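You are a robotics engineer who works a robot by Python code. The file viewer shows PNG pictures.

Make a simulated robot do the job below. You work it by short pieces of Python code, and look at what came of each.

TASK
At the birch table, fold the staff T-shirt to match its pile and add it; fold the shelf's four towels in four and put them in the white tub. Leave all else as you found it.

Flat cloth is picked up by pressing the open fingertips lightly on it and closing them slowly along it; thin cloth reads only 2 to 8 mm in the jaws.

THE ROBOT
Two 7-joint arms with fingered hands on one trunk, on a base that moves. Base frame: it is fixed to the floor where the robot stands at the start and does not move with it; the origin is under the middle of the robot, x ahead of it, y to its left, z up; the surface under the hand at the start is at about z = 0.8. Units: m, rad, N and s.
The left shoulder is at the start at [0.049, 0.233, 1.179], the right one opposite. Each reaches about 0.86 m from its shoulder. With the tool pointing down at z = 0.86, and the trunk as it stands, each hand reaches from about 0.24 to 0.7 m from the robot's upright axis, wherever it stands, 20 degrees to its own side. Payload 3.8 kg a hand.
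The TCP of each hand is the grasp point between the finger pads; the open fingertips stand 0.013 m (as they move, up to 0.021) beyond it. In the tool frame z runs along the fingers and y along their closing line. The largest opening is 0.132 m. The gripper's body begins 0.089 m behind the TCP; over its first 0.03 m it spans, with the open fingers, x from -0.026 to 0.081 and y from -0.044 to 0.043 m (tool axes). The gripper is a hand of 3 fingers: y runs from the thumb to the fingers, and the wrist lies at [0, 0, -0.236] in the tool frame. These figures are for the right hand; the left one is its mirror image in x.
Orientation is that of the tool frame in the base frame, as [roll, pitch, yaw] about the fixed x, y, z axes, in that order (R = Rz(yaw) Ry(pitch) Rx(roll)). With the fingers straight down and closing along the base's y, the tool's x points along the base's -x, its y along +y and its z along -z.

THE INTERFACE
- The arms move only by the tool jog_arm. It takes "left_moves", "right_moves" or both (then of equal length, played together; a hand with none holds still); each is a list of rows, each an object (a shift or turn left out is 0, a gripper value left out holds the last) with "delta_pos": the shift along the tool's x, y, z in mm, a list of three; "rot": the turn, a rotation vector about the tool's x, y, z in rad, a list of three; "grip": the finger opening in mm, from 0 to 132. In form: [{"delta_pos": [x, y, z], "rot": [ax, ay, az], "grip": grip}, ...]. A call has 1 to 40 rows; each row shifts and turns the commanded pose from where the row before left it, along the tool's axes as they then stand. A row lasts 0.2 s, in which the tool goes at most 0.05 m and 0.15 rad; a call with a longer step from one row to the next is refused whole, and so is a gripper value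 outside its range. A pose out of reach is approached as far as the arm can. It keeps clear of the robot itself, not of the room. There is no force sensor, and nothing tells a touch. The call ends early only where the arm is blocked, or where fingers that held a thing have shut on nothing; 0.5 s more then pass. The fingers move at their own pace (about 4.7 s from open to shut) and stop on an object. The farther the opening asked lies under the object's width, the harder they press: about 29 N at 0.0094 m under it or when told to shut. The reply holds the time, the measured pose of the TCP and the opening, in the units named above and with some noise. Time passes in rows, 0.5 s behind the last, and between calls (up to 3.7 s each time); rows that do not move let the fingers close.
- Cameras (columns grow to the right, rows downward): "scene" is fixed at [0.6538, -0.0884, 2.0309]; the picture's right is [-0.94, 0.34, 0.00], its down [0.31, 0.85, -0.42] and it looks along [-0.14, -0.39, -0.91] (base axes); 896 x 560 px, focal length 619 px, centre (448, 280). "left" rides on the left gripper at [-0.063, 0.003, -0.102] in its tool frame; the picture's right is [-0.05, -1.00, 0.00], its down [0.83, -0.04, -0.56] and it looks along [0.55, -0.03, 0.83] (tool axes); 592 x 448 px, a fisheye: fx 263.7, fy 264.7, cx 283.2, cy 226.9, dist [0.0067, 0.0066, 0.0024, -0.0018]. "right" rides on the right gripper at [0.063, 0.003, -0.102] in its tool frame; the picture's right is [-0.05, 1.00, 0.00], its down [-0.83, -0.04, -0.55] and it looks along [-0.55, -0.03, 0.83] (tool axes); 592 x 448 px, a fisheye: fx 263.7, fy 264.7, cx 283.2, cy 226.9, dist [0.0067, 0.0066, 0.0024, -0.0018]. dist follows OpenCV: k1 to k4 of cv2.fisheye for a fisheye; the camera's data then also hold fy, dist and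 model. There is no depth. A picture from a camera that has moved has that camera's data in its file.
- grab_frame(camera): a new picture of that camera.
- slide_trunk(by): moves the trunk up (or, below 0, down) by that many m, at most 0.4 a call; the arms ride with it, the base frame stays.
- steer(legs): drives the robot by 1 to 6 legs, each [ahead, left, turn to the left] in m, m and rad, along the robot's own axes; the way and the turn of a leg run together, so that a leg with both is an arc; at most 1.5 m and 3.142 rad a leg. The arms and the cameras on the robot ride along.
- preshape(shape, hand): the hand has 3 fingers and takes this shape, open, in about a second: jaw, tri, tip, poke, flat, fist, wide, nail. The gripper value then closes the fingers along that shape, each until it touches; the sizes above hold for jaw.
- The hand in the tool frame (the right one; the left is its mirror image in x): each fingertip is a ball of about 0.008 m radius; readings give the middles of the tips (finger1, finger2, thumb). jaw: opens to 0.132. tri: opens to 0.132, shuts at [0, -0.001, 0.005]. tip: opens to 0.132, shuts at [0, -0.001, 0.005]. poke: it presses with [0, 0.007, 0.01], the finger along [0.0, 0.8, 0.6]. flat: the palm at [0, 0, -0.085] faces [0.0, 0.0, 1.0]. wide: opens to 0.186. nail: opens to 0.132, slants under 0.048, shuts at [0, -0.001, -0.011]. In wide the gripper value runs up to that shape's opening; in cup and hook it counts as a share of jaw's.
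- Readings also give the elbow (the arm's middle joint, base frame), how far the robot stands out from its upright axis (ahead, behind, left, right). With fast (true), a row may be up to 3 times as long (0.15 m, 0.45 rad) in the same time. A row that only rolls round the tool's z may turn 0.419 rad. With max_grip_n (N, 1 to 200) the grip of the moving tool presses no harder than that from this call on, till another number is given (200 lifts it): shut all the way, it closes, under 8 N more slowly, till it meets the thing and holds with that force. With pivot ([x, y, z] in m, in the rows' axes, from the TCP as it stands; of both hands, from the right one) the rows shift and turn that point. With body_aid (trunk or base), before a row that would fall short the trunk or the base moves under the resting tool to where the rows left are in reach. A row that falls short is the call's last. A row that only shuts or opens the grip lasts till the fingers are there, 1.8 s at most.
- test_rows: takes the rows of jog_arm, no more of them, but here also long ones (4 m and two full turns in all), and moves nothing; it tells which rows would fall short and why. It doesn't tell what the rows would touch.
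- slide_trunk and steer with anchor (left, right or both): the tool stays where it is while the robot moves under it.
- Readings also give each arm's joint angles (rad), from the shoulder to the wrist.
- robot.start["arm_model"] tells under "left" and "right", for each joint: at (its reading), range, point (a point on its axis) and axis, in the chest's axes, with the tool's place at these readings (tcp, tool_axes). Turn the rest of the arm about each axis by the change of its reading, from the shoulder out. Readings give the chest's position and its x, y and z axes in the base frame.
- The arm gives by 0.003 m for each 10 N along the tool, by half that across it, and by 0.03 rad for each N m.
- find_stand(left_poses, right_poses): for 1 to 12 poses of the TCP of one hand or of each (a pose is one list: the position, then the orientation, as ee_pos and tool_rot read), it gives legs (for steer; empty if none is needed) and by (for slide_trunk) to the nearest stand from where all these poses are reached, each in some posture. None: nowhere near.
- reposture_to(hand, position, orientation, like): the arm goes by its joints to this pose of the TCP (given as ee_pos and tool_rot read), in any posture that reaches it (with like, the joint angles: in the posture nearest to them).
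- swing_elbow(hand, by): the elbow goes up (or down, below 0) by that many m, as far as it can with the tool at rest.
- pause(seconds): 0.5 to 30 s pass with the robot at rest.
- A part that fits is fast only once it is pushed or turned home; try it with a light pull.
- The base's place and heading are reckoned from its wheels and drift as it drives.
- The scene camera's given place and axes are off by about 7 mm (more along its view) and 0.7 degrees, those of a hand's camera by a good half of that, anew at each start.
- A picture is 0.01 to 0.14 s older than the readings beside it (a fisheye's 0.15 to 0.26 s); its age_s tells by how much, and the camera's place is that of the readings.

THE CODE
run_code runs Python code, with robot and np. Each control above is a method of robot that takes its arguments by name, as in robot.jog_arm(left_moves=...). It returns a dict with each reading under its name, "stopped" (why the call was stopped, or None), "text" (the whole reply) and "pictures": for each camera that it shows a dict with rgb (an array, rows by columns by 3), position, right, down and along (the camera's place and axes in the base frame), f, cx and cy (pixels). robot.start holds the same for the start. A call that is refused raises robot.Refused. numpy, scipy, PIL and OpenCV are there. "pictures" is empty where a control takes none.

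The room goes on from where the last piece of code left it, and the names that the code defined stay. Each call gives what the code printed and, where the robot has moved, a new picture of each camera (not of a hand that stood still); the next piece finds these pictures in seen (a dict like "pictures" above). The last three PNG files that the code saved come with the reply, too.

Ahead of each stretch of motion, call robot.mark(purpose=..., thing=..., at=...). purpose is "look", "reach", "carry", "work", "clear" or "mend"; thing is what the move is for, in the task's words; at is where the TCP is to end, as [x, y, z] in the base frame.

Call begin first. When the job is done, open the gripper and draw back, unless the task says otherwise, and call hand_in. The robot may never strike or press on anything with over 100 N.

Request:
begin()

```text
The code runs in /workdir/runs/start0.
time_s: 0.0
left_ee_pos: [0.4428, -0.0119, 1.1378]
left_tool_rot: [-3.14, 0.004, -3.131]
left_grip_width: 0.1319
left_shape: jaw
left_fingertips: [[-0.0121, 0.0737, 0.005], [0.0119, 0.0736, 0.0049], [0.0008, -0.0754, 0.0039]]
left_joint angles: [2.225, 0.679, -1.342, 1.459, -1.121, 1.691, -0.265]
left_elbow: [0.3369, 0.264, 1.325]
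right_ee_pos: [0.2839, -0.3381, 1.3651]
right_tool_rot: [-3.135, -0.003, 3.14]
right_grip_width: 0.1319
right_shape: jaw
right_fingertips: [[0.013, 0.0739, 0.0053], [-0.0121, 0.0746, 0.0041], [-0.0001, -0.0753, 0.0039]]
right_joint angles: [2.944, 0.091, 1.73, 1.517, 0.571, 2.007, 0.365]
right_elbow: [0.177, -0.1009, 1.4522]
trunk travel left (down, up): [-0.453, 0.029]
robot x, y, heading: [-0.0001, -0.0003, -0.002]
stands out: [0.53, 0.28, 0.32, 0.42]
chest position: [0.0065, -0.0, 1.1581]
chest axes: [[0.9682, 0.0, -0.2503], [0.0, 1.0, 0.0], [0.2503, 0.0, 0.9682]]
at 0 s; pictures: scene, right, left
```

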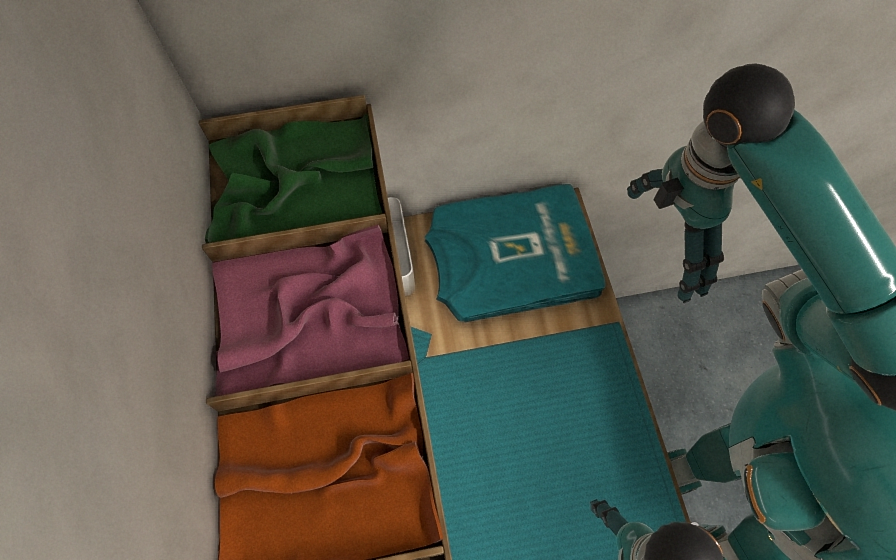

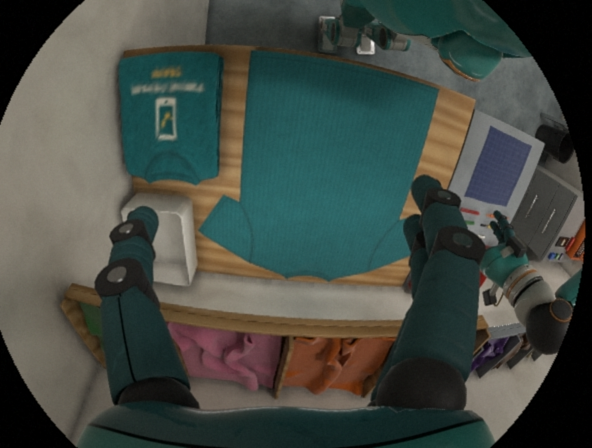

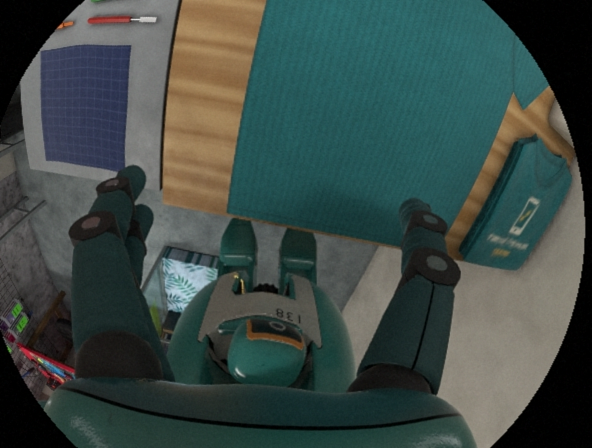

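```python
import numpy as np, cv2
from PIL import Image
st=robot.start
print(st.keys())
for k,v in st.items():
    if k not in('pictures','text'): print(k,v)
print(st['text'])
for k,p in st['pictures'].items():
    print(k,{a:b for a,b in p.items() if a!='rgb'})
    im=Image.fromarray(p['rgb']); im.resize((im.width*2,im.height*2),Image.LANCZOS).save(f's_{k}.png')
```

```text
dict_keys(['stopped', 'text', 'time_s', 'left_ee_pos', 'left_tool_rot', 'left_grip_width', 'left_shape', 'left_fingertips', 'left_joint angles', 'left_elbow', 'right_ee_pos', 'right_tool_rot', 'right_grip_width', 'right_shape', 'right_fingertips', 'right_joint angles', 'right_elbow', 'trunk travel left (down, up)', 'robot x, y, heading', 'stands out', 'chest position', 'chest axes', 'pictures', 'arm_model'])
stopped None
time_s 0.0
left_ee_pos [0.4428, -0.0119, 1.1378]
left_tool_rot [-3.14, 0.004, -3.131]
left_grip_width 0.1319
left_shape jaw
left_fingertips [[-0.0121, 0.0737, 0.005], [0.0119, 0.0736, 0.0049], [0.0008, -0.0754, 0.0039]]
left_joint angles [2.225, 0.679, -1.342, 1.459, -1.121, 1.691, -0.265]
left_elbow [0.3369, 0.264, 1.325]
right_ee_pos [0.2839, -0.3381, 1.3651]
right_tool_rot [-3.135, -0.003, 3.14]
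right_grip_width 0.1319
right_shape jaw
right_fingertips [[0.013, 0.0739, 0.0053], [-0.0121, 0.0746, 0.0041], [-0.0001, -0.0753, 0.0039]]
right_joint angles [2.944, 0.091, 1.73, 1.517, 0.571, 2.007, 0.365]
right_elbow [0.177, -0.1009, 1.4522]
trunk travel left (down, up) [-0.453, 0.029]
robot x, y, heading [-0.0001, -0.0003, -0.002]
stands out [0.53, 0.28, 0.32, 0.42]
chest position [0.0065, -0.0, 1.1581]
chest axes [[0.9682, 0.0, -0.2503], [0.0, 1.0, 0.0], [0.2503, 0.0, 0.9682]]
arm_model {'left': {'at': [2.22617, 0.67911, -1.34286, 1.45875, -1.12085, 1.69035, -0.26477], 'range': [[-1.15192, 2.96706], [-0.40143, 2.56563], [-2.56563, 2.56563], [0.03491, 2.51327], [-2.86234, 2.86234], [-2.00713, 2.00713], [-3.00197, 3.00197]], 'point': [[0.02, 0.1739, 0.0], [0.0362, 0.2332, 0.0314], [0.1074, 0.2512, 0.0943], [0.278, 0.2642, 0.2444], [0.321, 0.1819, 0.2808], [0.3675, -0.0114, 0.3183], [0.3814, -0.0115, 0.2651]], 'axis': [[0.0, -0.9553, -0.2955], [-0.6094, -0.2343, 0.7574], [-0.7365, -0.1862, -0.6503], [0.66, 0.0127, -0.7512], [-0.2295, 0.9555, -0.1856], [0.9312, 0.2711, 0.2438], [-0.2538, 0.002, 0.9672]], 'slides': [False, False, False, False, False, False, False], 'tcp': [0.4275, -0.0119, 0.0897], 'tool_axes': [[-0.9672, -0.0097, -0.2538], [-0.0088, 1.0, -0.0044], [0.2538, -0.002, -0.9672]]}, 'right': {'at': [2.94454, 0.08988, 1.73032, 1.51599, 0.57142, 2.00765, 0.36442], 'range': [[-1.15192, 2.96706], [-0.40143, 2.56563], [-2.56563, 2.56563], [0.03491, 2.51327], [-2.86234, 2.86234], [-2.00713, 2.00713], [-3.00197, 3.00197]], 'point': [[0.02, -0.1739, 0.0], [0.024, -0.231, 0.0386], [0.0425, -0.1843, 0.1213], [0.0915, -0.1012, 0.3274], [0.1165, -0.1659, 0.399], [0.1582, -0.3367, 0.4991], [0.1718, -0.3371, 0.4458]], 'axis': [[0.0, -0.9553, 0.2955], [0.9807, -0.0578, -0.187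], [0.1915, 0.4827, 0.8546], [0.9617, 0.0817, -0.2616], [0.2063, -0.8442, 0.4947], [0.9065, 0.3552, 0.2282], [0.2466, -0.0066, -0.9691]], 'slides': [False, False, False, False, False, False, False], 'tcp': [0.2165, -0.3383, 0.2701], 'tool_axes': [[-0.9691, 0.0013, -0.2466], [0.0029, 1.0, -0.0061], [0.2466, -0.0066, -0.9691]]}}
time_s: 0.0
left_ee_pos: [0.4428, -0.0119, 1.1378]
left_tool_rot: [-3.14, 0.004, -3.131]
left_grip_width: 0.1319
left_shape: jaw
left_fingertips: [[-0.0121, 0.0737, 0.005], [0.0119, 0.0736, 0.0049], [0.0008, -0.0754, 0.0039]]
left_joint angles: [2.225, 0.679, -1.342, 1.459, -1.121, 1.691, -0.265]
left_elbow: [0.3369, 0.264, 1.325]
right_ee_pos: [0.2839, -0.3381, 1.3651]
right_tool_rot: [-3.135, -0.003, 3.14]
right_grip_width: 0.1319
right_shape: jaw
right_fingertips: [[0.013, 0.0739, 0.0053], [-0.0121, 0.0746, 0.0041], [-0.0001, -0.0753, 0.0039]]
right_joint angles: [2.944, 0.091, 1.73, 1.517, 0.571, 2.007, 0.365]
right_elbow: [0.177, -0.1009, 1.4522]
trunk travel left (down, up): [-0.453, 0.029]
robot x, y, heading: [-0.0001, -0.0003, -0.002]
stands out: [0.53, 0.28, 0.32, 0.42]
chest position: [0.0065, -0.0, 1.1581]
chest axes: [[0.9682, 0.0, -0.2503], [0.0, 1.0, 0.0], [0.2503, 0.0, 0.9682]]
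scene {'position': array([ 0.6538, -0.0884,  2.0309]), 'right': array([-0.9394,  0.3428,  0.    ]), 'down': array([ 0.3115,  0.8538, -0.4172]), 'along': array([-0.143 , -0.3919, -0.9088]), 'f': 618.9, 'cx': 448.0, 'cy': 280.0, 'age_s': 0.033}
right {'position': array([ 0.2218, -0.3348,  1.4683]), 'right': array([ 0.0531,  0.9986, -0.0067]), 'down': array([ 0.8328, -0.0406,  0.5521]), 'along': array([ 0.5511, -0.0348, -0.8338]), 'f': 263.7, 'cx': 283.2, 'cy': 226.9, 'fy': 264.7, 'dist': array([ 0.0067,  0.0066,  0.0024, -0.0018]), 'model': 'fisheye', 'age_s': 0.237}
left {'position': array([ 0.506 , -0.0083,  1.241 ]), 'right': array([ 0.0616, -0.9981,  0.0022]), 'down': array([-0.832 , -0.0501,  0.5525]), 'along': array([-0.5513, -0.0359, -0.8335]), 'f': 263.7, 'cx': 283.2, 'cy': 226.9, 'fy': 264.7, 'dist': array([ 0.0067,  0.0066,  0.0024, -0.0018]), 'model': 'fisheye', 'age_s': 0.176}
at 0 s; pictures: s_scene.png, s_right.png, s_left.png
```

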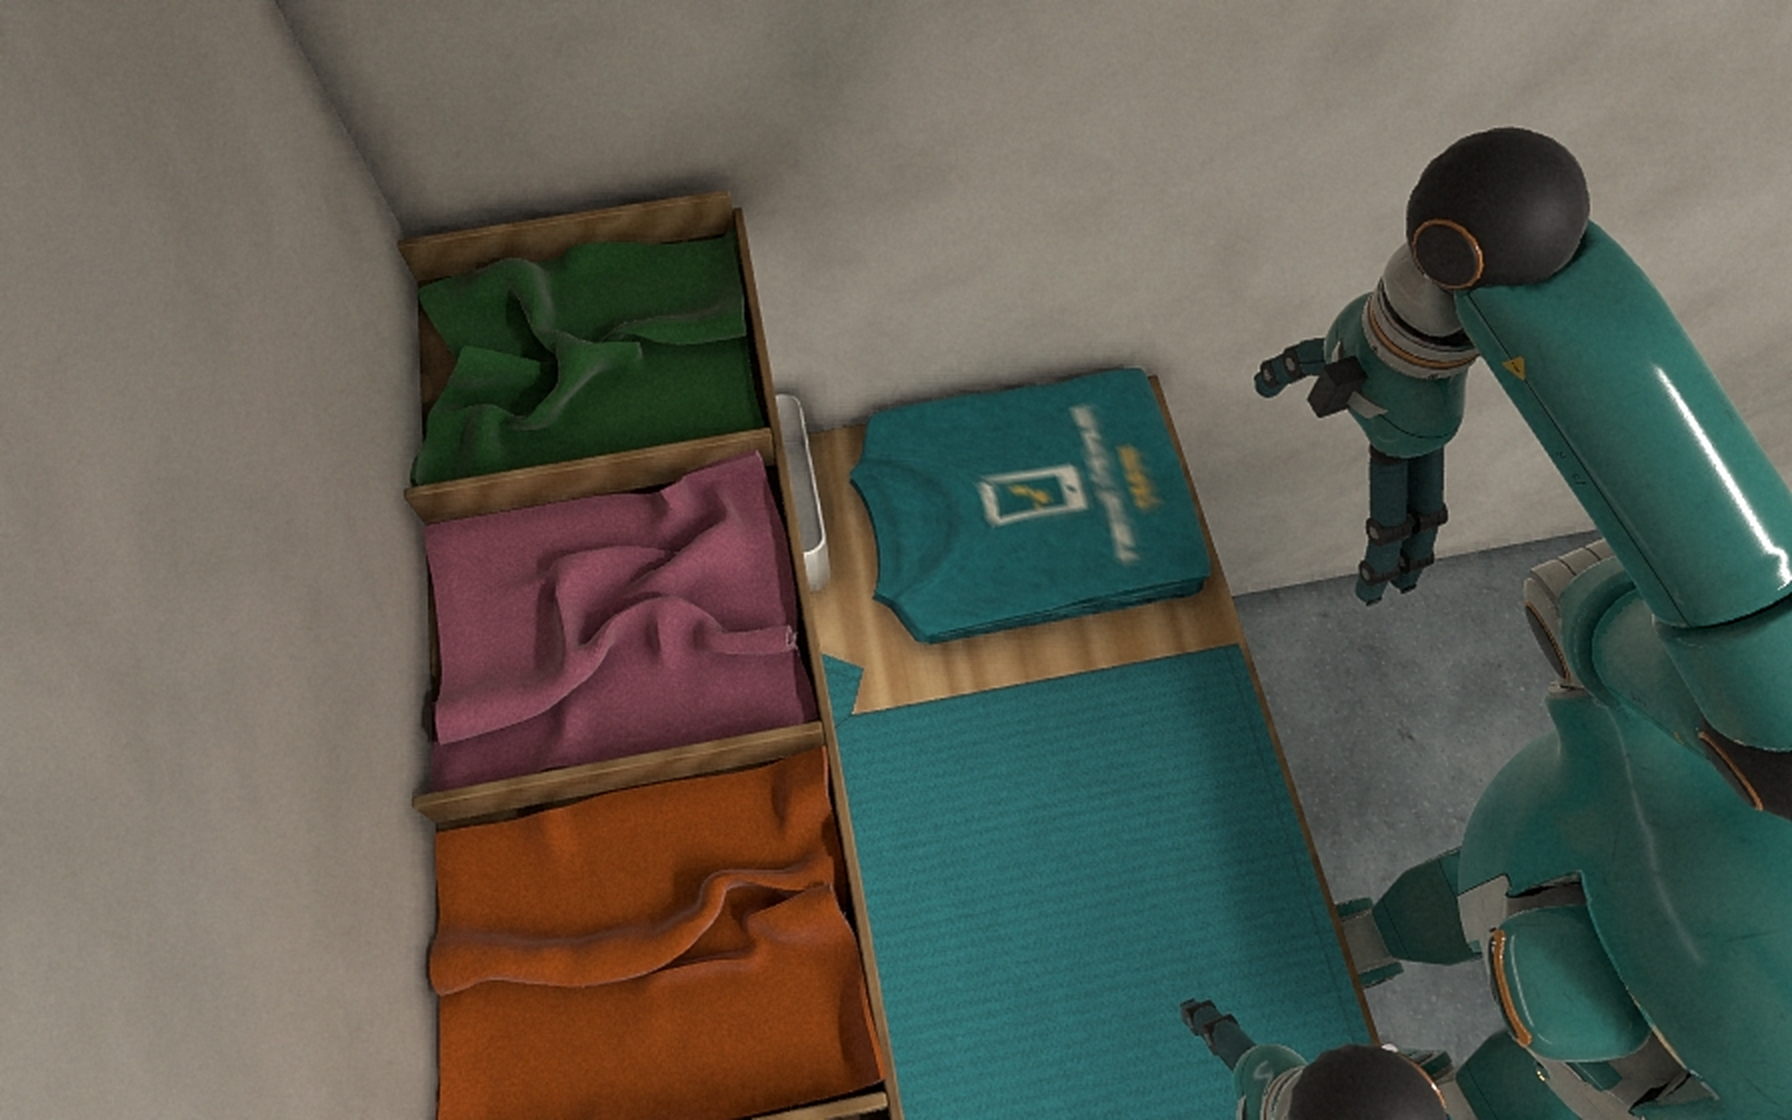

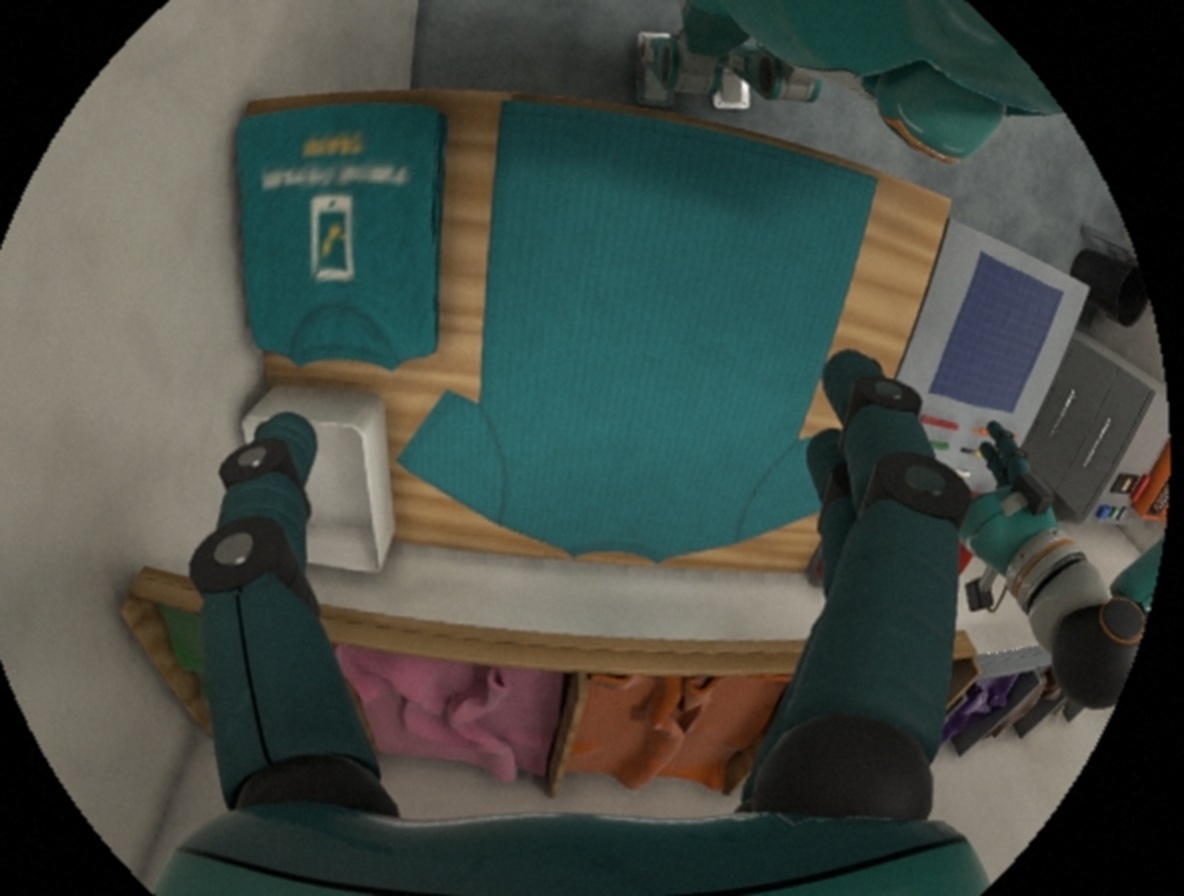

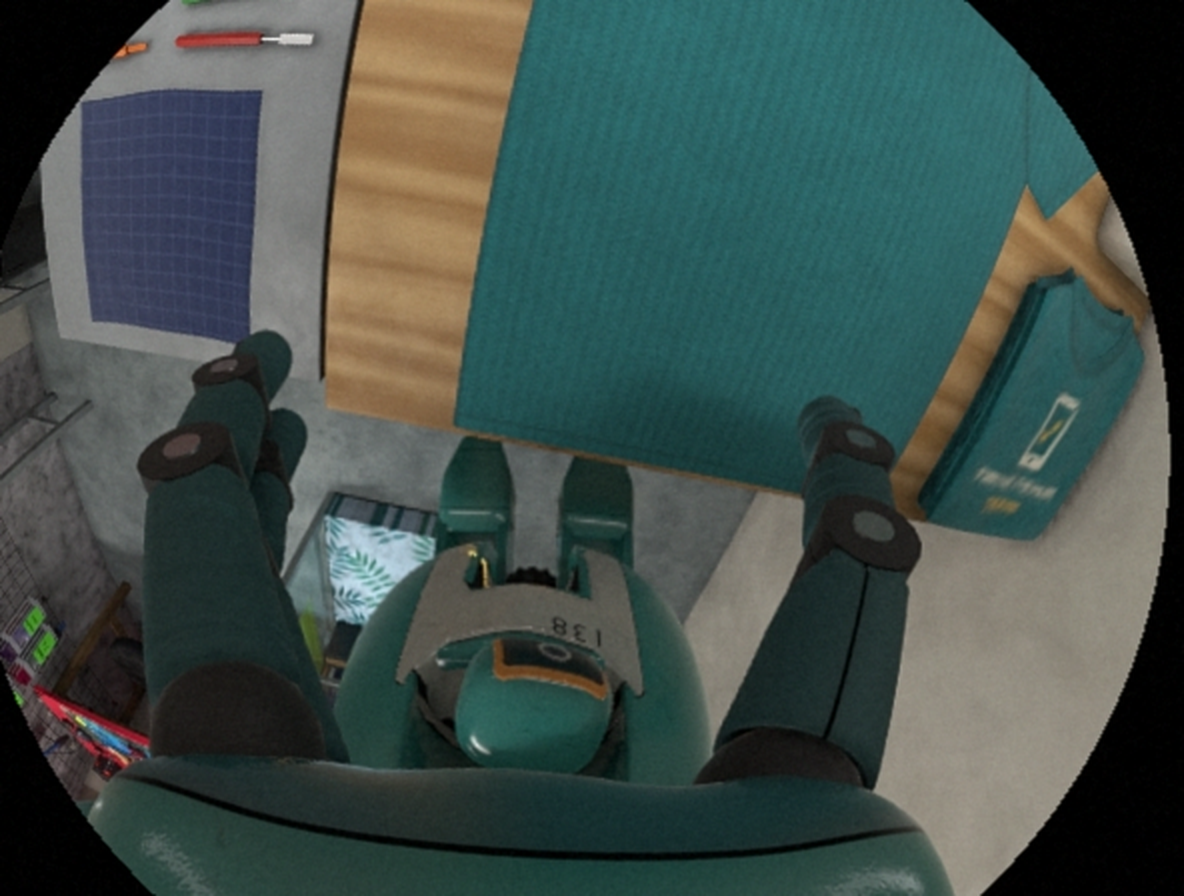

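```python
from scipy.spatial.transform import Rotation as Rot
def proj(p,P):
    P=np.asarray(P,float); d=P-p['position']
    x=d@p['right']; y=d@p['down']; z=d@p['along']
    if p.get('model')=='fisheye':
        r=np.hypot(x,y); th=np.arctan2(r,z); k=p['dist']
        td=th*(1+k[0]*th**2+k[1]*th**4+k[2]*th**6+k[3]*th**8)
        s=td/np.maximum(r,1e-9)
        u=p['cx']+p['f']*x*s; v=p['cy']+p['fy']*y*s
        u=np.where(th>1.45,-1e4,u)
        return np.stack([u,v],-1)
    zz=np.where(z>1e-3,z,1e-9)
    return np.stack([p['cx']+p['f']*x/zz,p['cy']+p['f']*y/zz],-1)
def ray(p,u,v):
    if p.get('model')=='fisheye':
        a=(u-p['cx'])/p['f']; b=(v-p['cy'])/p['fy']; td=np.hypot(a,b); k=p['dist']; th=td
        for i in range(20): th=td/(1+k[0]*th**2+k[1]*th**4+k[2]*th**6+k[3]*th**8)
        s=np.sin(th)/max(td,1e-9); d=a*s*p['right']+b*s*p['down']+np.cos(th)*p['along']
    else:
        d=(u-p['cx'])/p['f']*p['right']+(v-p['cy'])/p['f']*p['down']+p['along']
    return d/np.linalg.norm(d)
def onz(p,u,v,z):
    d=ray(p,u,v); t=(z-p['position'][2])/d[2]; return p['position']+t*d
def tri(*obs):
    A=np.zeros((3,3)); b=np.zeros(3)
    for p,u,v in obs:
        d=ray(p,u,v); M=np.eye(3)-np.outer(d,d); A+=M; b+=M@p['position']
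    X=np.linalg.solve(A,b)
    err=[np.linalg.norm(np.cross(X-p['position'],ray(p,u,v))) for p,u,v in obs]
    return X.round(4),np.round(err,4)
def ortho(p,z,x0=0.1,x1=1.1,y0=-0.9,y1=0.6,res=0.001,grid=0.1,name=None,gain=1.0):
    # picture: up = +x, left = +y
    xs=np.arange(x1,x0,-res); ys=np.arange(y1,y0,-res)
    X,Y=np.meshgrid(xs,ys,indexing='ij')
    uv=proj(p,np.stack([X,Y,np.full_like(X,z)],-1)).astype(np.float32)
    im=cv2.remap(p['rgb'],uv[...,0],uv[...,1],cv2.INTER_CUBIC)
    im=np.clip(im.astype(float)*gain,0,255).astype(np.uint8).copy()
    if grid:
        ov=im.copy()
        for x in np.arange(np.ceil(x0/grid-1e-6)*grid,x1,grid):
            r=int(round((x1-x)/res)); cv2.line(ov,(0,r),(im.shape[1],r),(255,255,0),1)
        for y in np.arange(np.ceil(y0/grid-1e-6)*grid,y1,grid):
            c=int(round((y1-y)/res)); cv2.line(ov,(c,0),(c,im.shape[0]),(255,255,0),1)
        im=cv2.addWeighted(ov,0.3,im,0.7,0)
        for x in np.arange(np.ceil(x0/grid-1e-6)*grid,x1,grid):
            r=int(round((x1-x)/res)); cv2.putText(im,f'{x:.2f}',(2,r-2),0,0.45,(255,255,255),1)
        for y in np.arange(np.ceil(y0/grid-1e-6)*grid,y1,grid):
            c=int(round((y1-y)/res)); cv2.putText(im,f'{y:.2f}',(c+2,12),0,0.45,(255,255,255),1)
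    if name: Image.fromarray(im).save(name)
    return im
P0=st['pictures']
for k in P0: ortho(P0[k],0.8,name=f'o_{k}.png')
```

```text
at 0 s; pictures: o_scene.png, o_right.png, o_left.png
```

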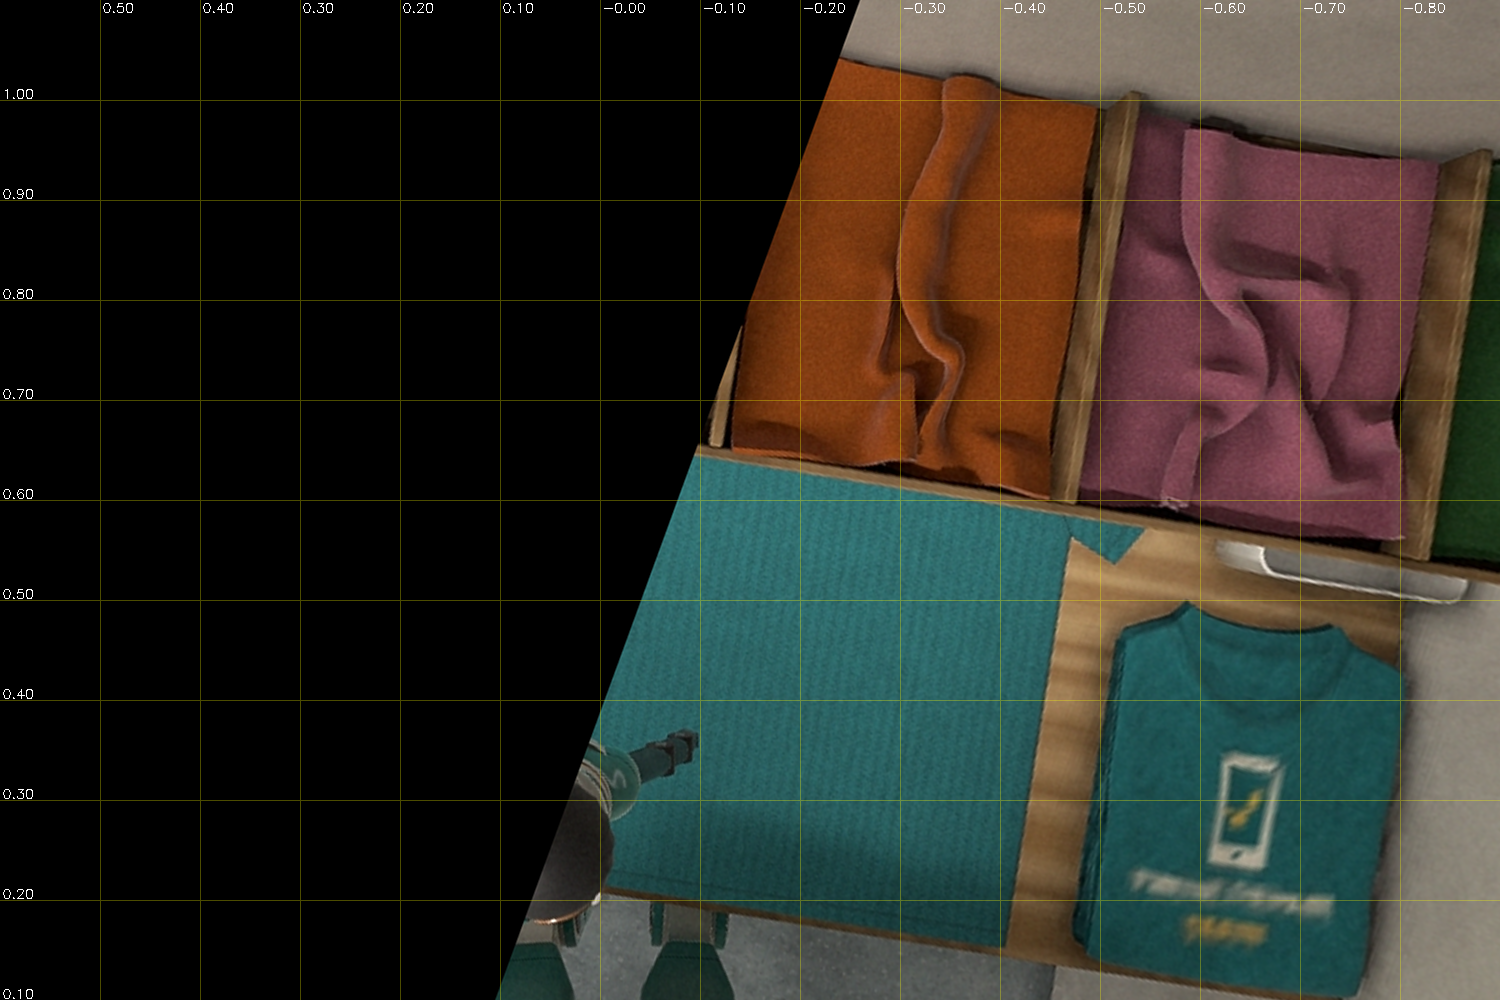

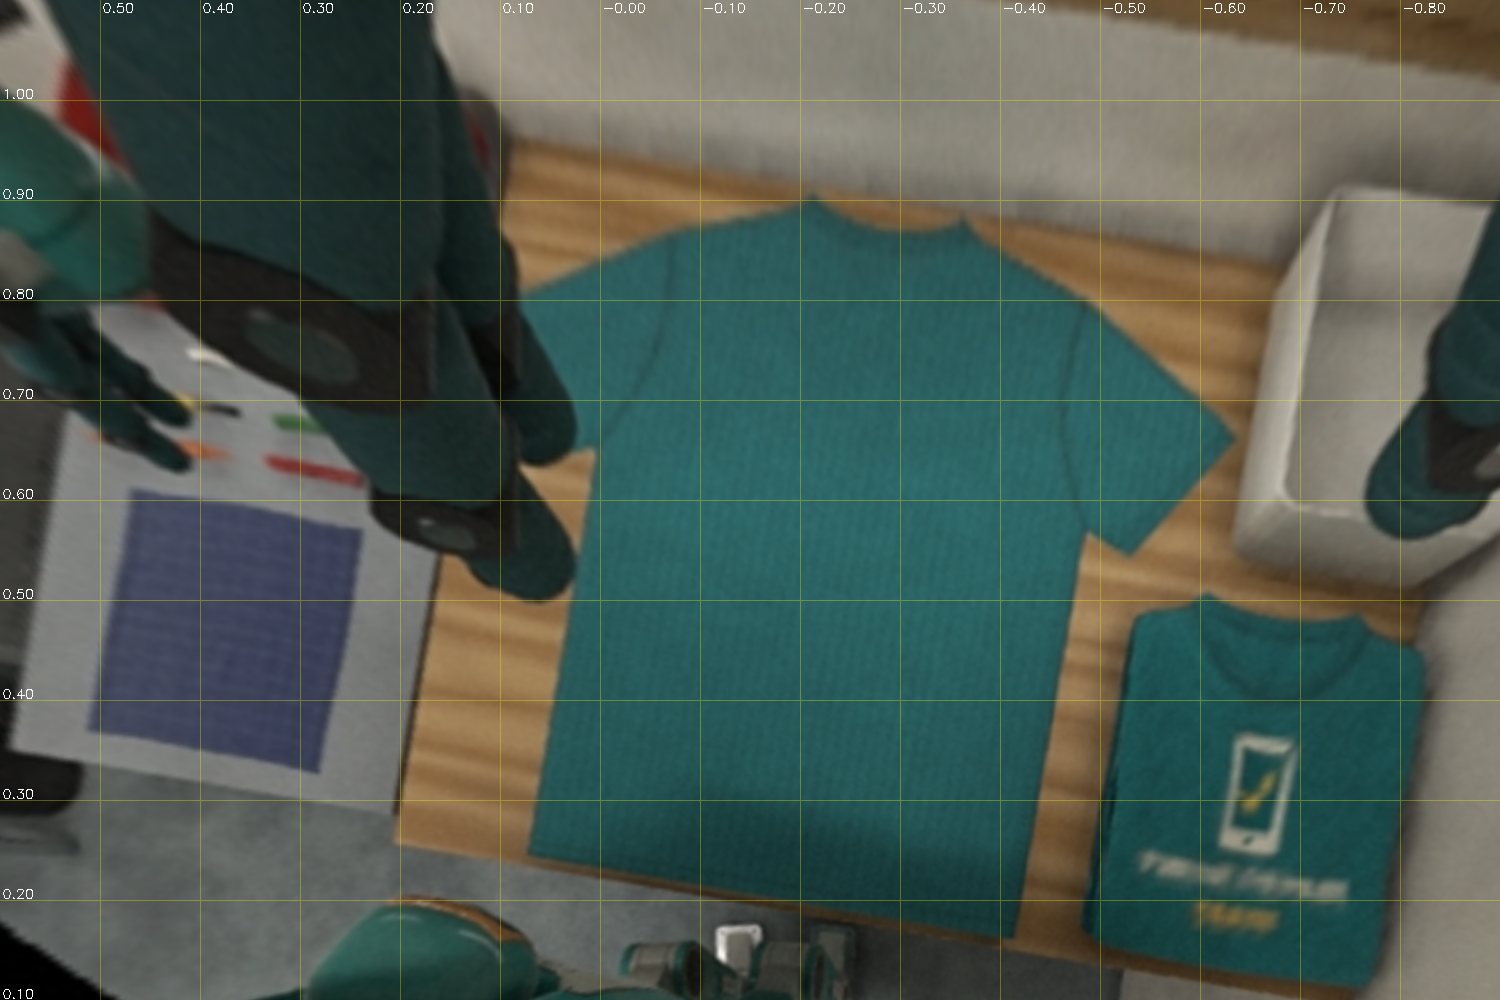

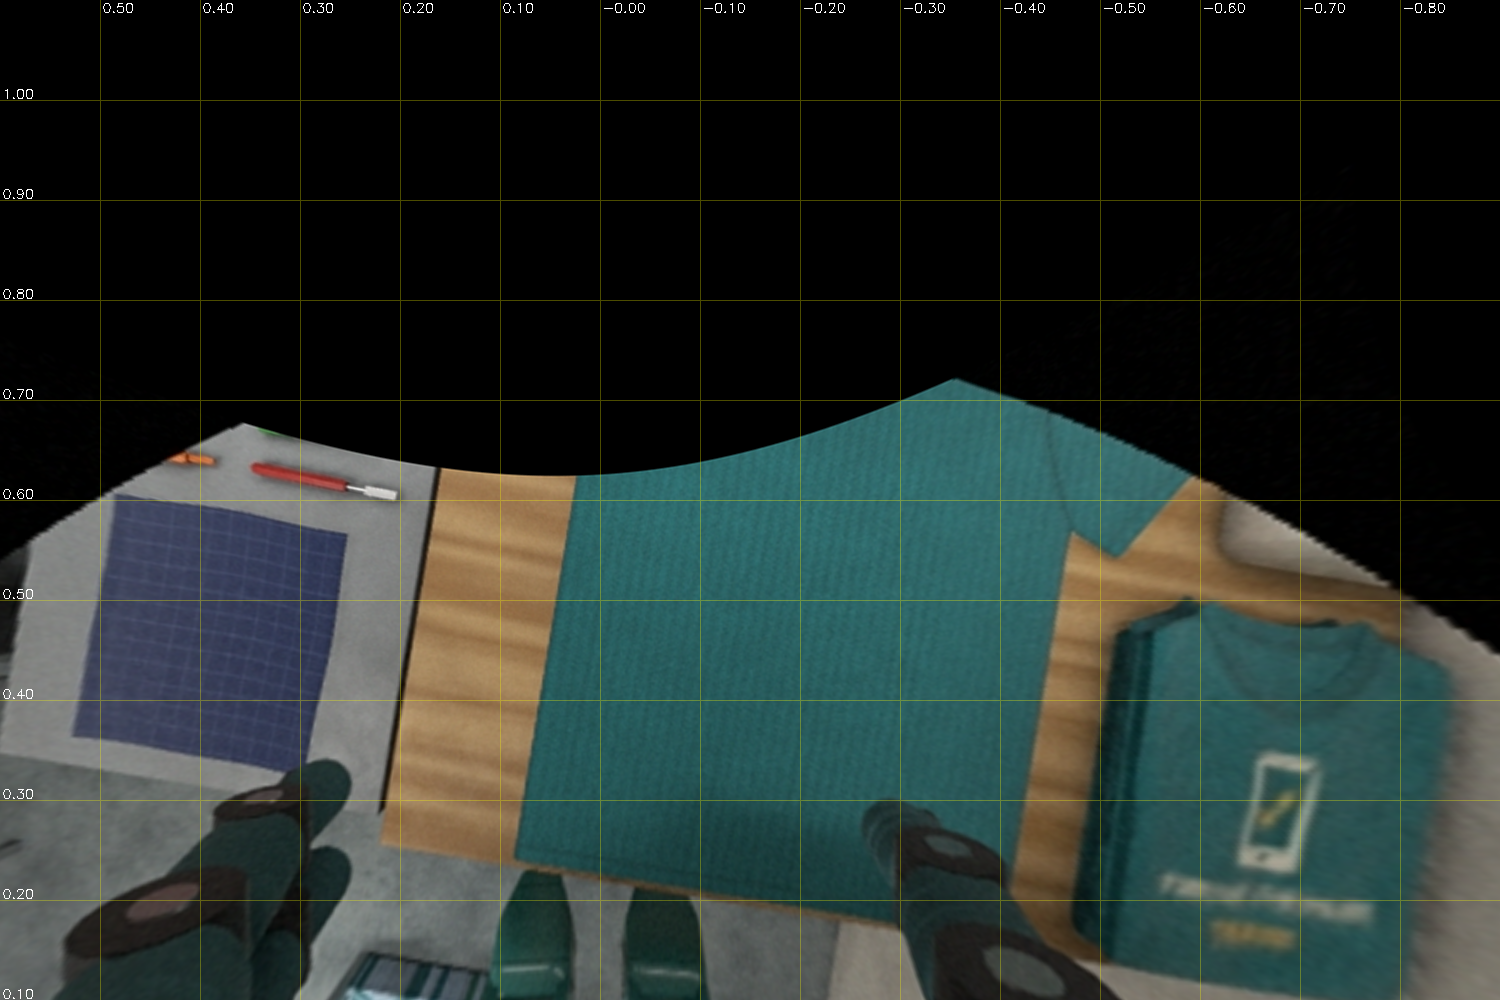

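```python
import time
def crop(p,u0,v0,u1,v1,s,name,gain=1.0,step=20):
    im=p['rgb'][v0:v1,u0:u1]
    im=cv2.resize(im,None,fx=s,fy=s,interpolation=cv2.INTER_CUBIC)
    im=np.clip(im.astype(float)*gain,0,255).astype(np.uint8).copy()
    for u in range((u0//step+1)*step,u1,step):
        c=int((u-u0+0.5)*s); cv2.line(im,(c,0),(c,8),(255,255,0),1); cv2.putText(im,str(u),(c-12,20),0,0.4,(255,255,0),1)
    for v in range((v0//step+1)*step,v1,step):
        r=int((v-v0+0.5)*s); cv2.line(im,(0,r),(8,r),(255,255,0),1); cv2.putText(im,str(v),(10,r+4),0,0.4,(255,255,0),1)
    Image.fromarray(im).save(name)
def avg(cam,n=6):
    ps=[robot.grab_frame(camera=cam)['pictures'][cam] for i in range(n)]
    p=dict(ps[-1]); p['rgb']=np.mean([q['rgb'].astype(float) for q in ps],0).round().astype(np.uint8); return p
A0={k:avg(k,4) for k in ['scene','right','left']}
crop(A0['right'],40,170,320,420,5,'a.png',1.4)
crop(A0['right'],320,170,592,420,5,'b.png',1.4)
crop(A0['scene'],180,80,480,420,4,'c.png',1.4)
print(robot.grab_frame(camera='scene')['text'])
```

```text
taken
at 0 s; pictures: a.png, b.png, c.png
```

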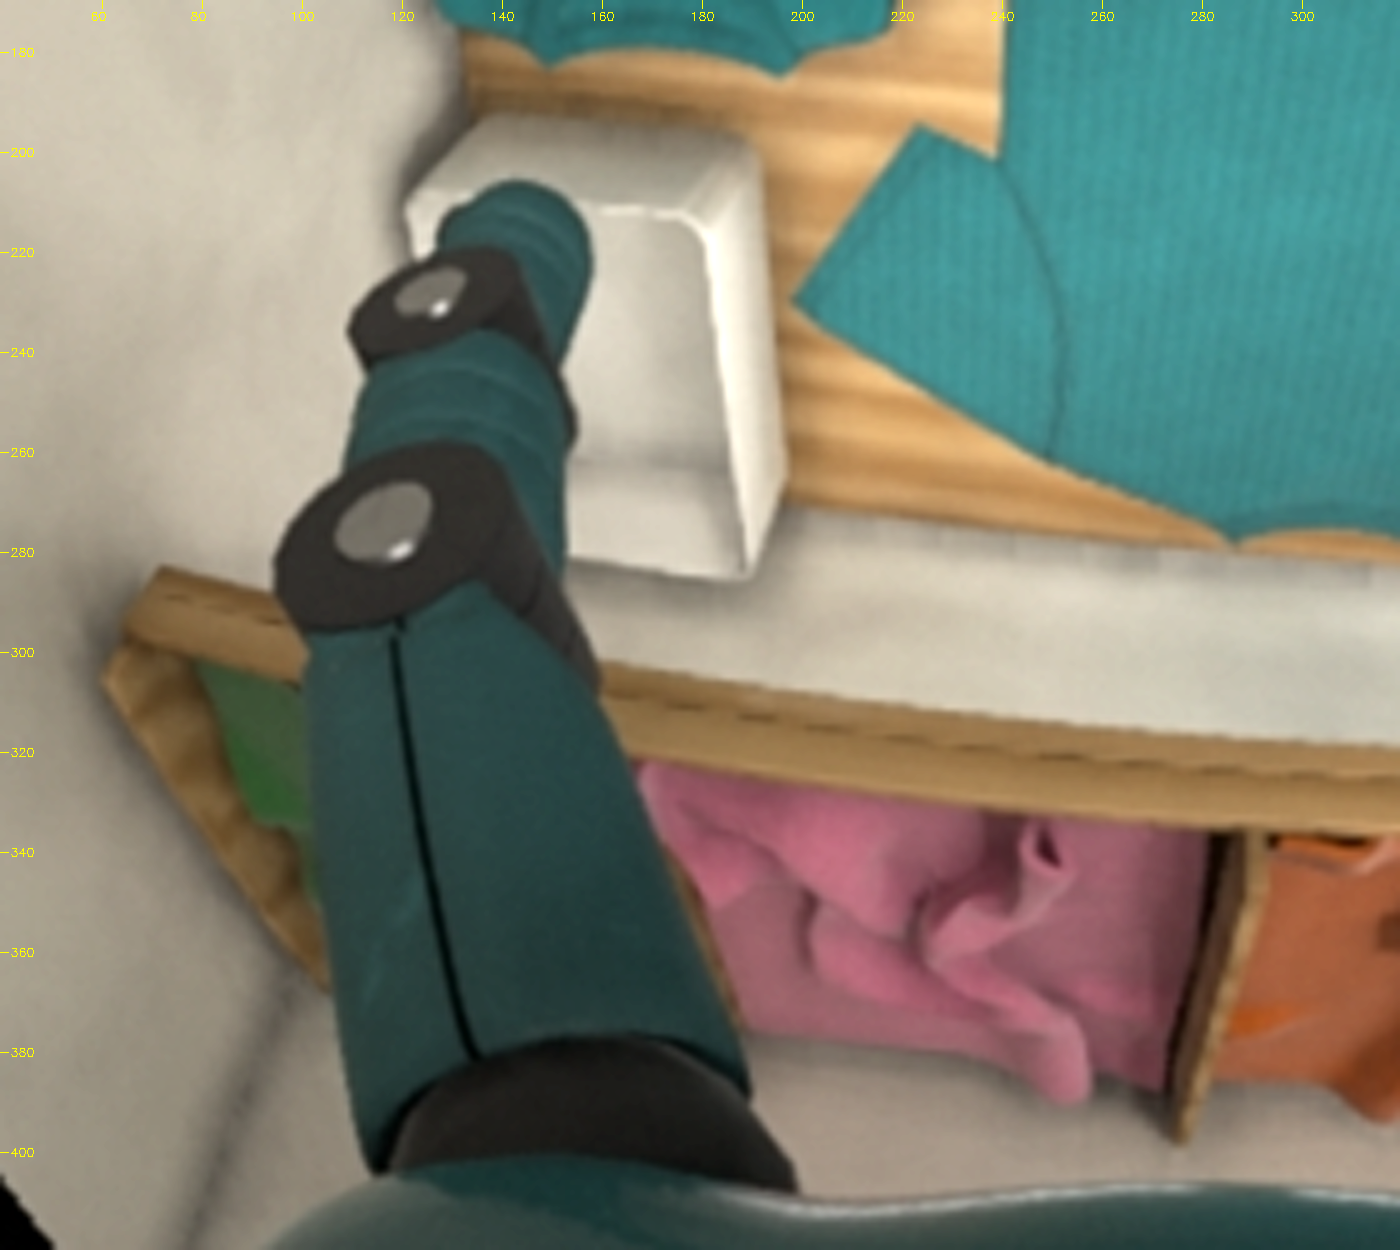

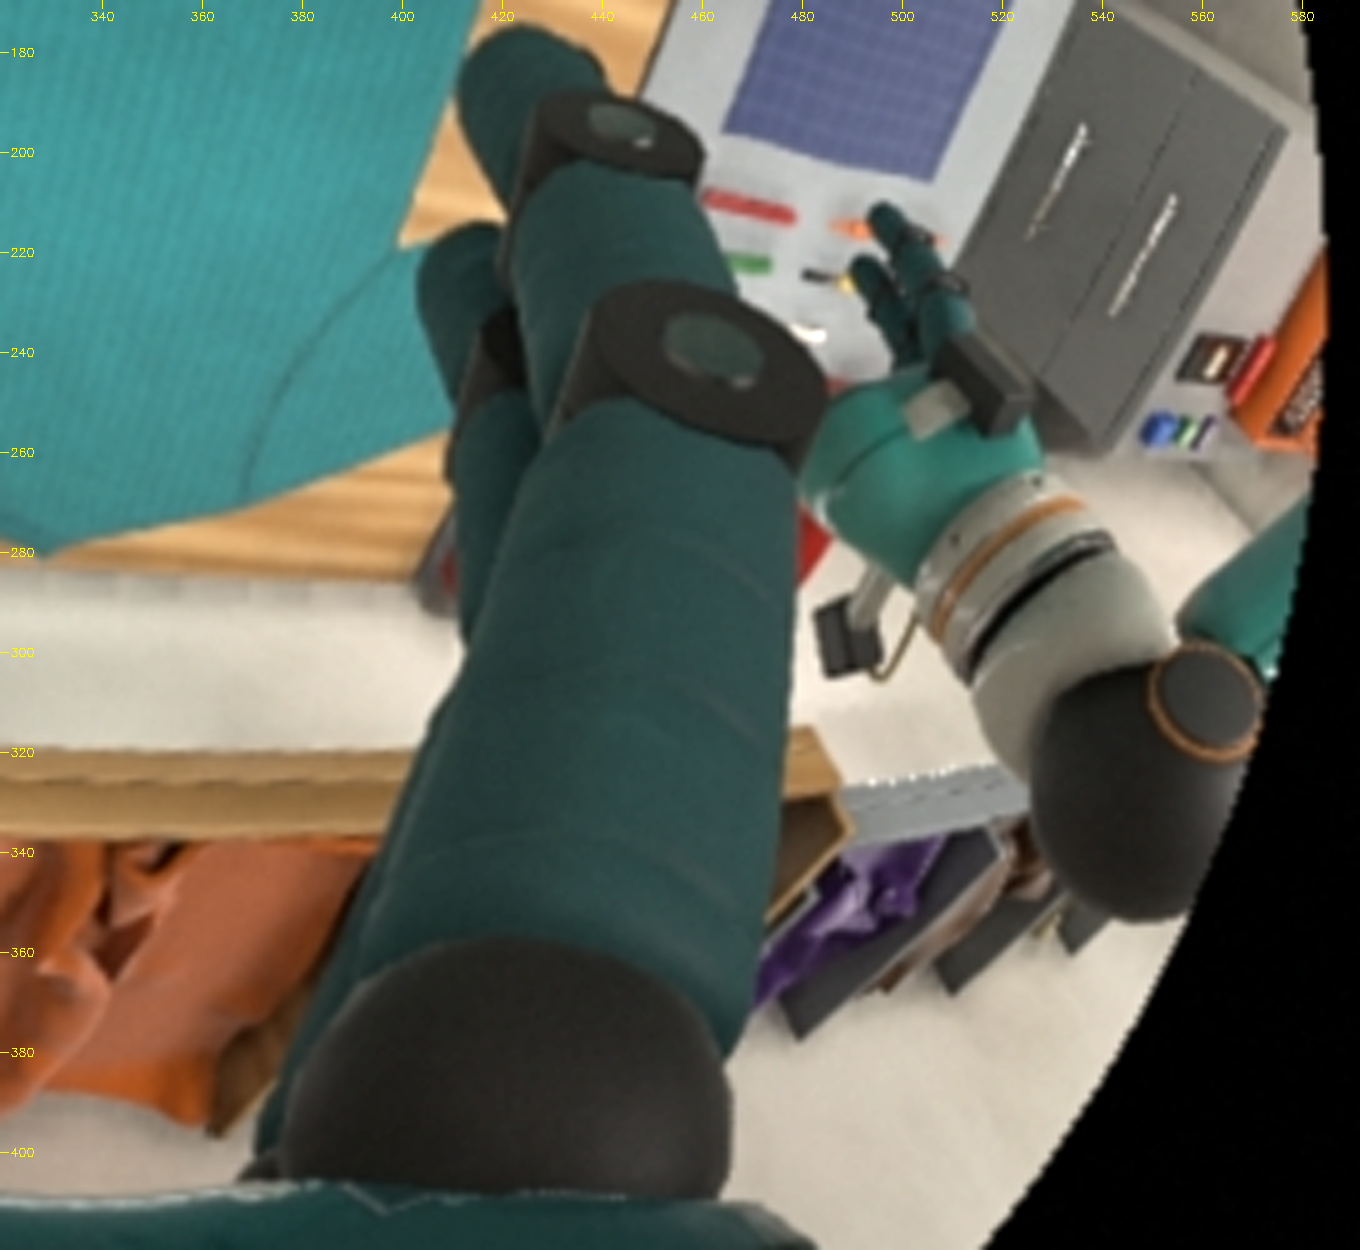

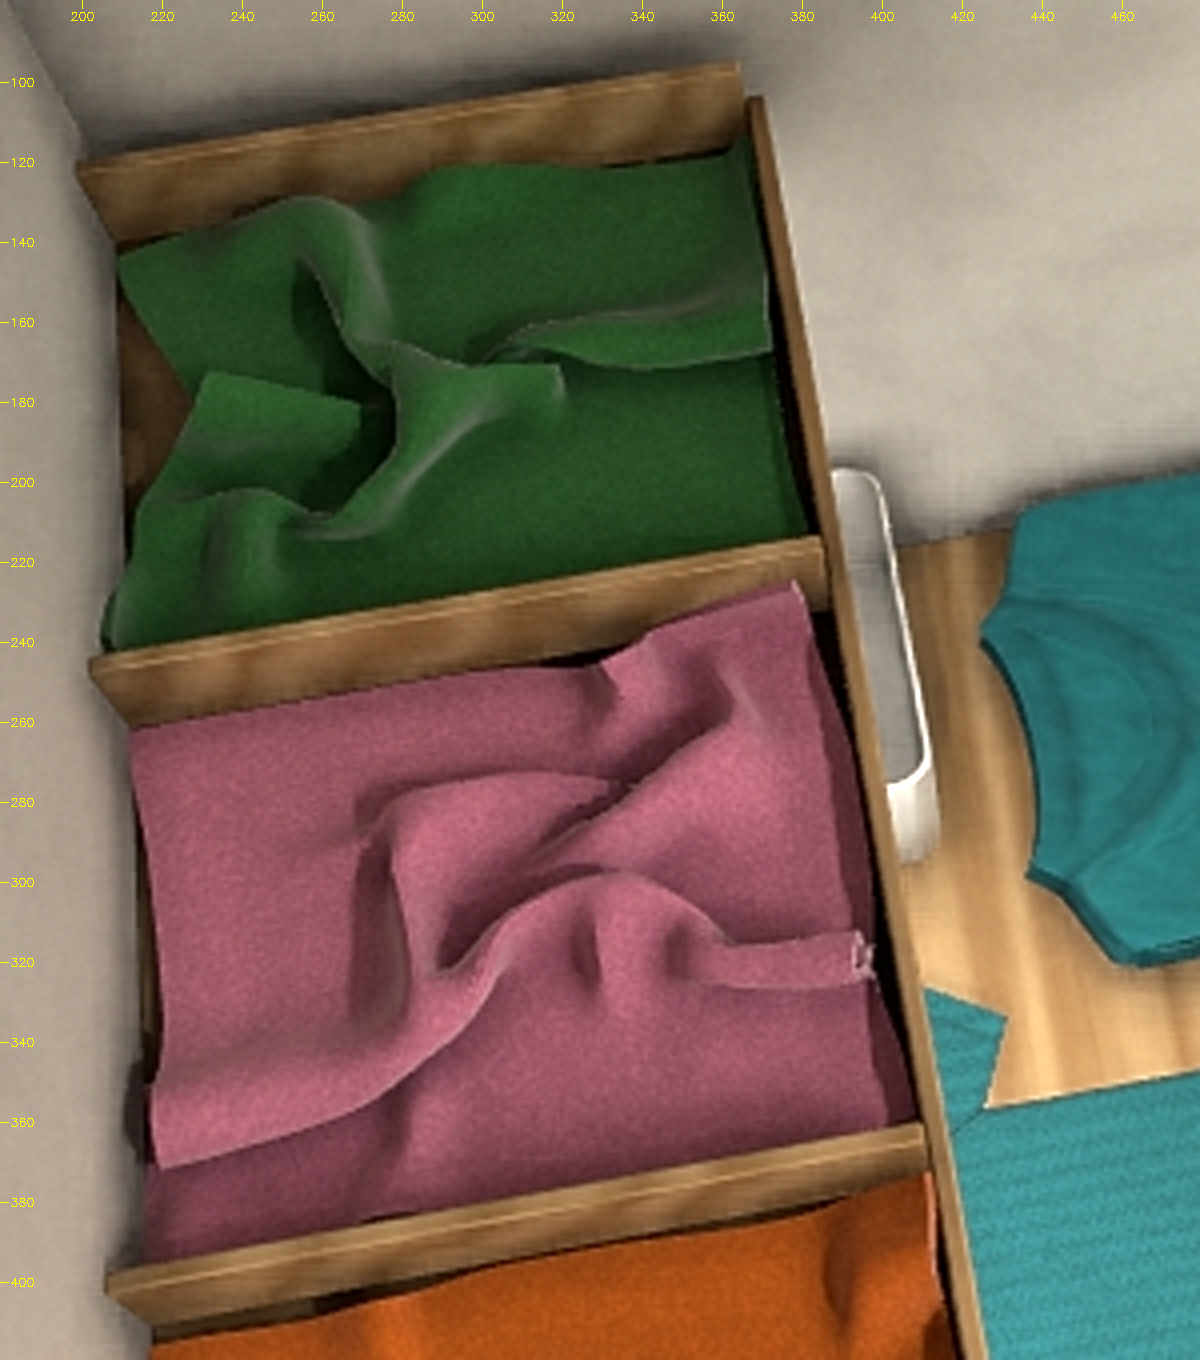

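```python
S,Rr,L=A0['scene'],A0['right'],A0['left']
pts={
'div pink/orange back top':((S,206,399.5),(Rr,276,398)),
'div pink/orange front top':((S,410,362),(Rr,290.5,344)),
'right wall front top':((S,364,96),(Rr,60,305)),
'lip top right end':((S,370,104),(Rr,64,296.5)),
'pink loop front':((S,395,318),(Rr,249,337)),
'pink back ridge':((S,219,371),(Rr,255,390)),
'armpit R':((S,425.5,356.3),(Rr,239,201.3),(L,513.5,92.5)),
'sleeve low R':((S,431,333.7),(Rr,223.3,194),(L,523.5,109.5)),
'hem R':((S,619,322),(Rr,252,50)),
'pile neck L':((S,436,298),(Rr,195.5,185)),
'pile neck R':((S,424.5,238.5),(Rr,149.5,183)),
'tub rim near left':((S,411,273),(Rr,180,215)),
'tub rim near right':((S,398,198),(Rr,121.5,211)),
'phone centre':((S,516,247.5),(Rr,166.3,119),(L,524.5,216)),
}
for k,o in pts.items(): print(k,*tri(*o))
for n,(u,v) in {'hemL':(438,90),'hemR':(252,50),'tableNL':(475,100),'tableNR':(124,51),'neckL':(329,281),'neckR':(286,278.5),'sleeveR tip':(198,229.5),'armpitL':(399.5,218.5),'tablefar1':(197,270),'tablefar2':(402,286)}.items(): print(n,onz(Rr,u,v,0.8).round(3))
for n,(u,v) in {'hemL':(227.5,213),'tableNL':(163,203)}.items(): print(n,onz(L,u,v,0.8).round(3))
```

```text
div pink/orange back top [ 0.8847 -0.3854  1.2301] [0.0044 0.0044]
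div pink/orange front top [ 0.6176 -0.3418  1.2275] [0.0034 0.0034]
right wall front top [ 0.5415 -0.7968  1.2338] [0.0045 0.0045]
lip top right end [ 0.5347 -0.7926  1.2158] [0.0043 0.0043]
pink loop front [ 0.6159 -0.4144  1.2134] [0.0031 0.0031]
pink back ridge [ 0.8657 -0.4309  1.2134] [0.0104 0.0104]
armpit R [ 0.5668 -0.4787  0.7978] [0.0069 0.0076 0.0023]
sleeve low R [ 0.5402 -0.521   0.8001] [0.0073 0.0073 0.0032]
hem R [ 0.1614 -0.4032  0.8162] [0.0051 0.0051]
pile neck L [ 0.5004 -0.5919  0.8135] [0.0088 0.0088]
pile neck R [ 0.4764 -0.7301  0.8253] [0.0082 0.0082]
tub rim near left [ 0.5409 -0.619   0.908 ] [0.0058 0.0058]
tub rim near right [ 0.5104 -0.7894  0.9201] [0.0068 0.0068]
phone centre [ 0.3012 -0.6337  0.83  ] [0.0056 0.0058 0.0022]
hemL [0.249 0.072 0.8  ]
hemR [ 0.162 -0.41   0.8  ]
tableNL [0.259 0.205 0.8  ]
tableNR [ 0.095 -0.749  0.8  ]
neckL [ 0.904 -0.21   0.8  ]
neckR [ 0.882 -0.364  0.8  ]
sleeveR tip [ 0.66  -0.634  0.8  ]
armpitL [0.65  0.007 0.8  ]
tablefar1 [ 0.833 -0.682  0.8  ]
tablefar2 [0.964 0.09  0.8  ]
hemL [0.24  0.084 0.8  ]
tableNL [0.257 0.219 0.8  ]
at 0 s; pictures: none, as the robot has not moved
```

```python
ANG=np.radians(-9.5)
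RT=Rot.from_euler('z',ANG).as_matrix()   # table -> base
def T2B(p): return np.asarray(p,float)@RT.T
def B2T(p): return np.asarray(p,float)@RT
def orthoT(p,z,u0=0.15,u1=1.0,v0=-0.8,v1=0.35,res=0.001,grid=0.05,name=None,gain=1.3,marks=None):
    q=dict(p)
    for k in('position','right','down','along'): q[k]=B2T(p[k])
    im=ortho(q,z,u0,u1,v0,v1,res,grid,None,gain)
    if marks is not None:
        for m in marks: cv2.drawMarker(im,(int(round((v1-m[1])/res)),int(round((u1-m[0])/res))),(255,0,0),cv2.MARKER_CROSS,12,1)
    if name: Image.fromarray(im).save(name)
    return im
orthoT(Rr,0.8,name='a.png'); orthoT(S,0.83,u0=0.15,u1=0.7,v0=-0.8,v1=-0.2,res=0.0006,name='b.png')
crop(S,600,200,896,560,3,'c.png',1.4)
def toolR(yaw=0,pitch=0,roll=0):
    # in the table frame: tool down, closing along v; then yaw about z, then lean: pitch>0 = fingers point ahead(+u), roll>0 = fingers point to the left (+v)
    R0=np.diag([-1.,1.,-1.])
    return Rot.from_euler('x',roll,degrees=True).as_matrix()@Rot.from_euler('y',-pitch,degrees=True).as_matrix()@Rot.from_euler('z',yaw,degrees=True).as_matrix()@R0
def pose6(pT,R): return list(map(float,np.r_[T2B(pT),Rot.from_matrix(RT@R).as_euler('xyz')]))
for pit in (0,15,30,45):
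    r=robot.find_stand(left_poses=[pose6([0.75,0.21,0.81],toolR(0,pit)),pose6([0.75,-0.19,0.83],toolR(0,45))],right_poses=[pose6([0.27,0.10,0.81],toolR(0,0)),pose6([0.27,-0.08,0.82],toolR(0,0))])
    print(pit,r['text'])
```

```text
0 legs: None
by: None
15 legs: [[0.0, -0.075, 0.0], [0.0, 0.0, -0.524]]
by: 0.0
30 legs: [[0.0, -0.075, 0.0], [0.0, 0.0, -0.524]]
by: 0.0
45 legs: [[0.0, -0.075, 0.0], [0.0, 0.0, -0.524]]
by: 0.0
at 0 s; pictures: scene, a.png, b.png, c.png
```

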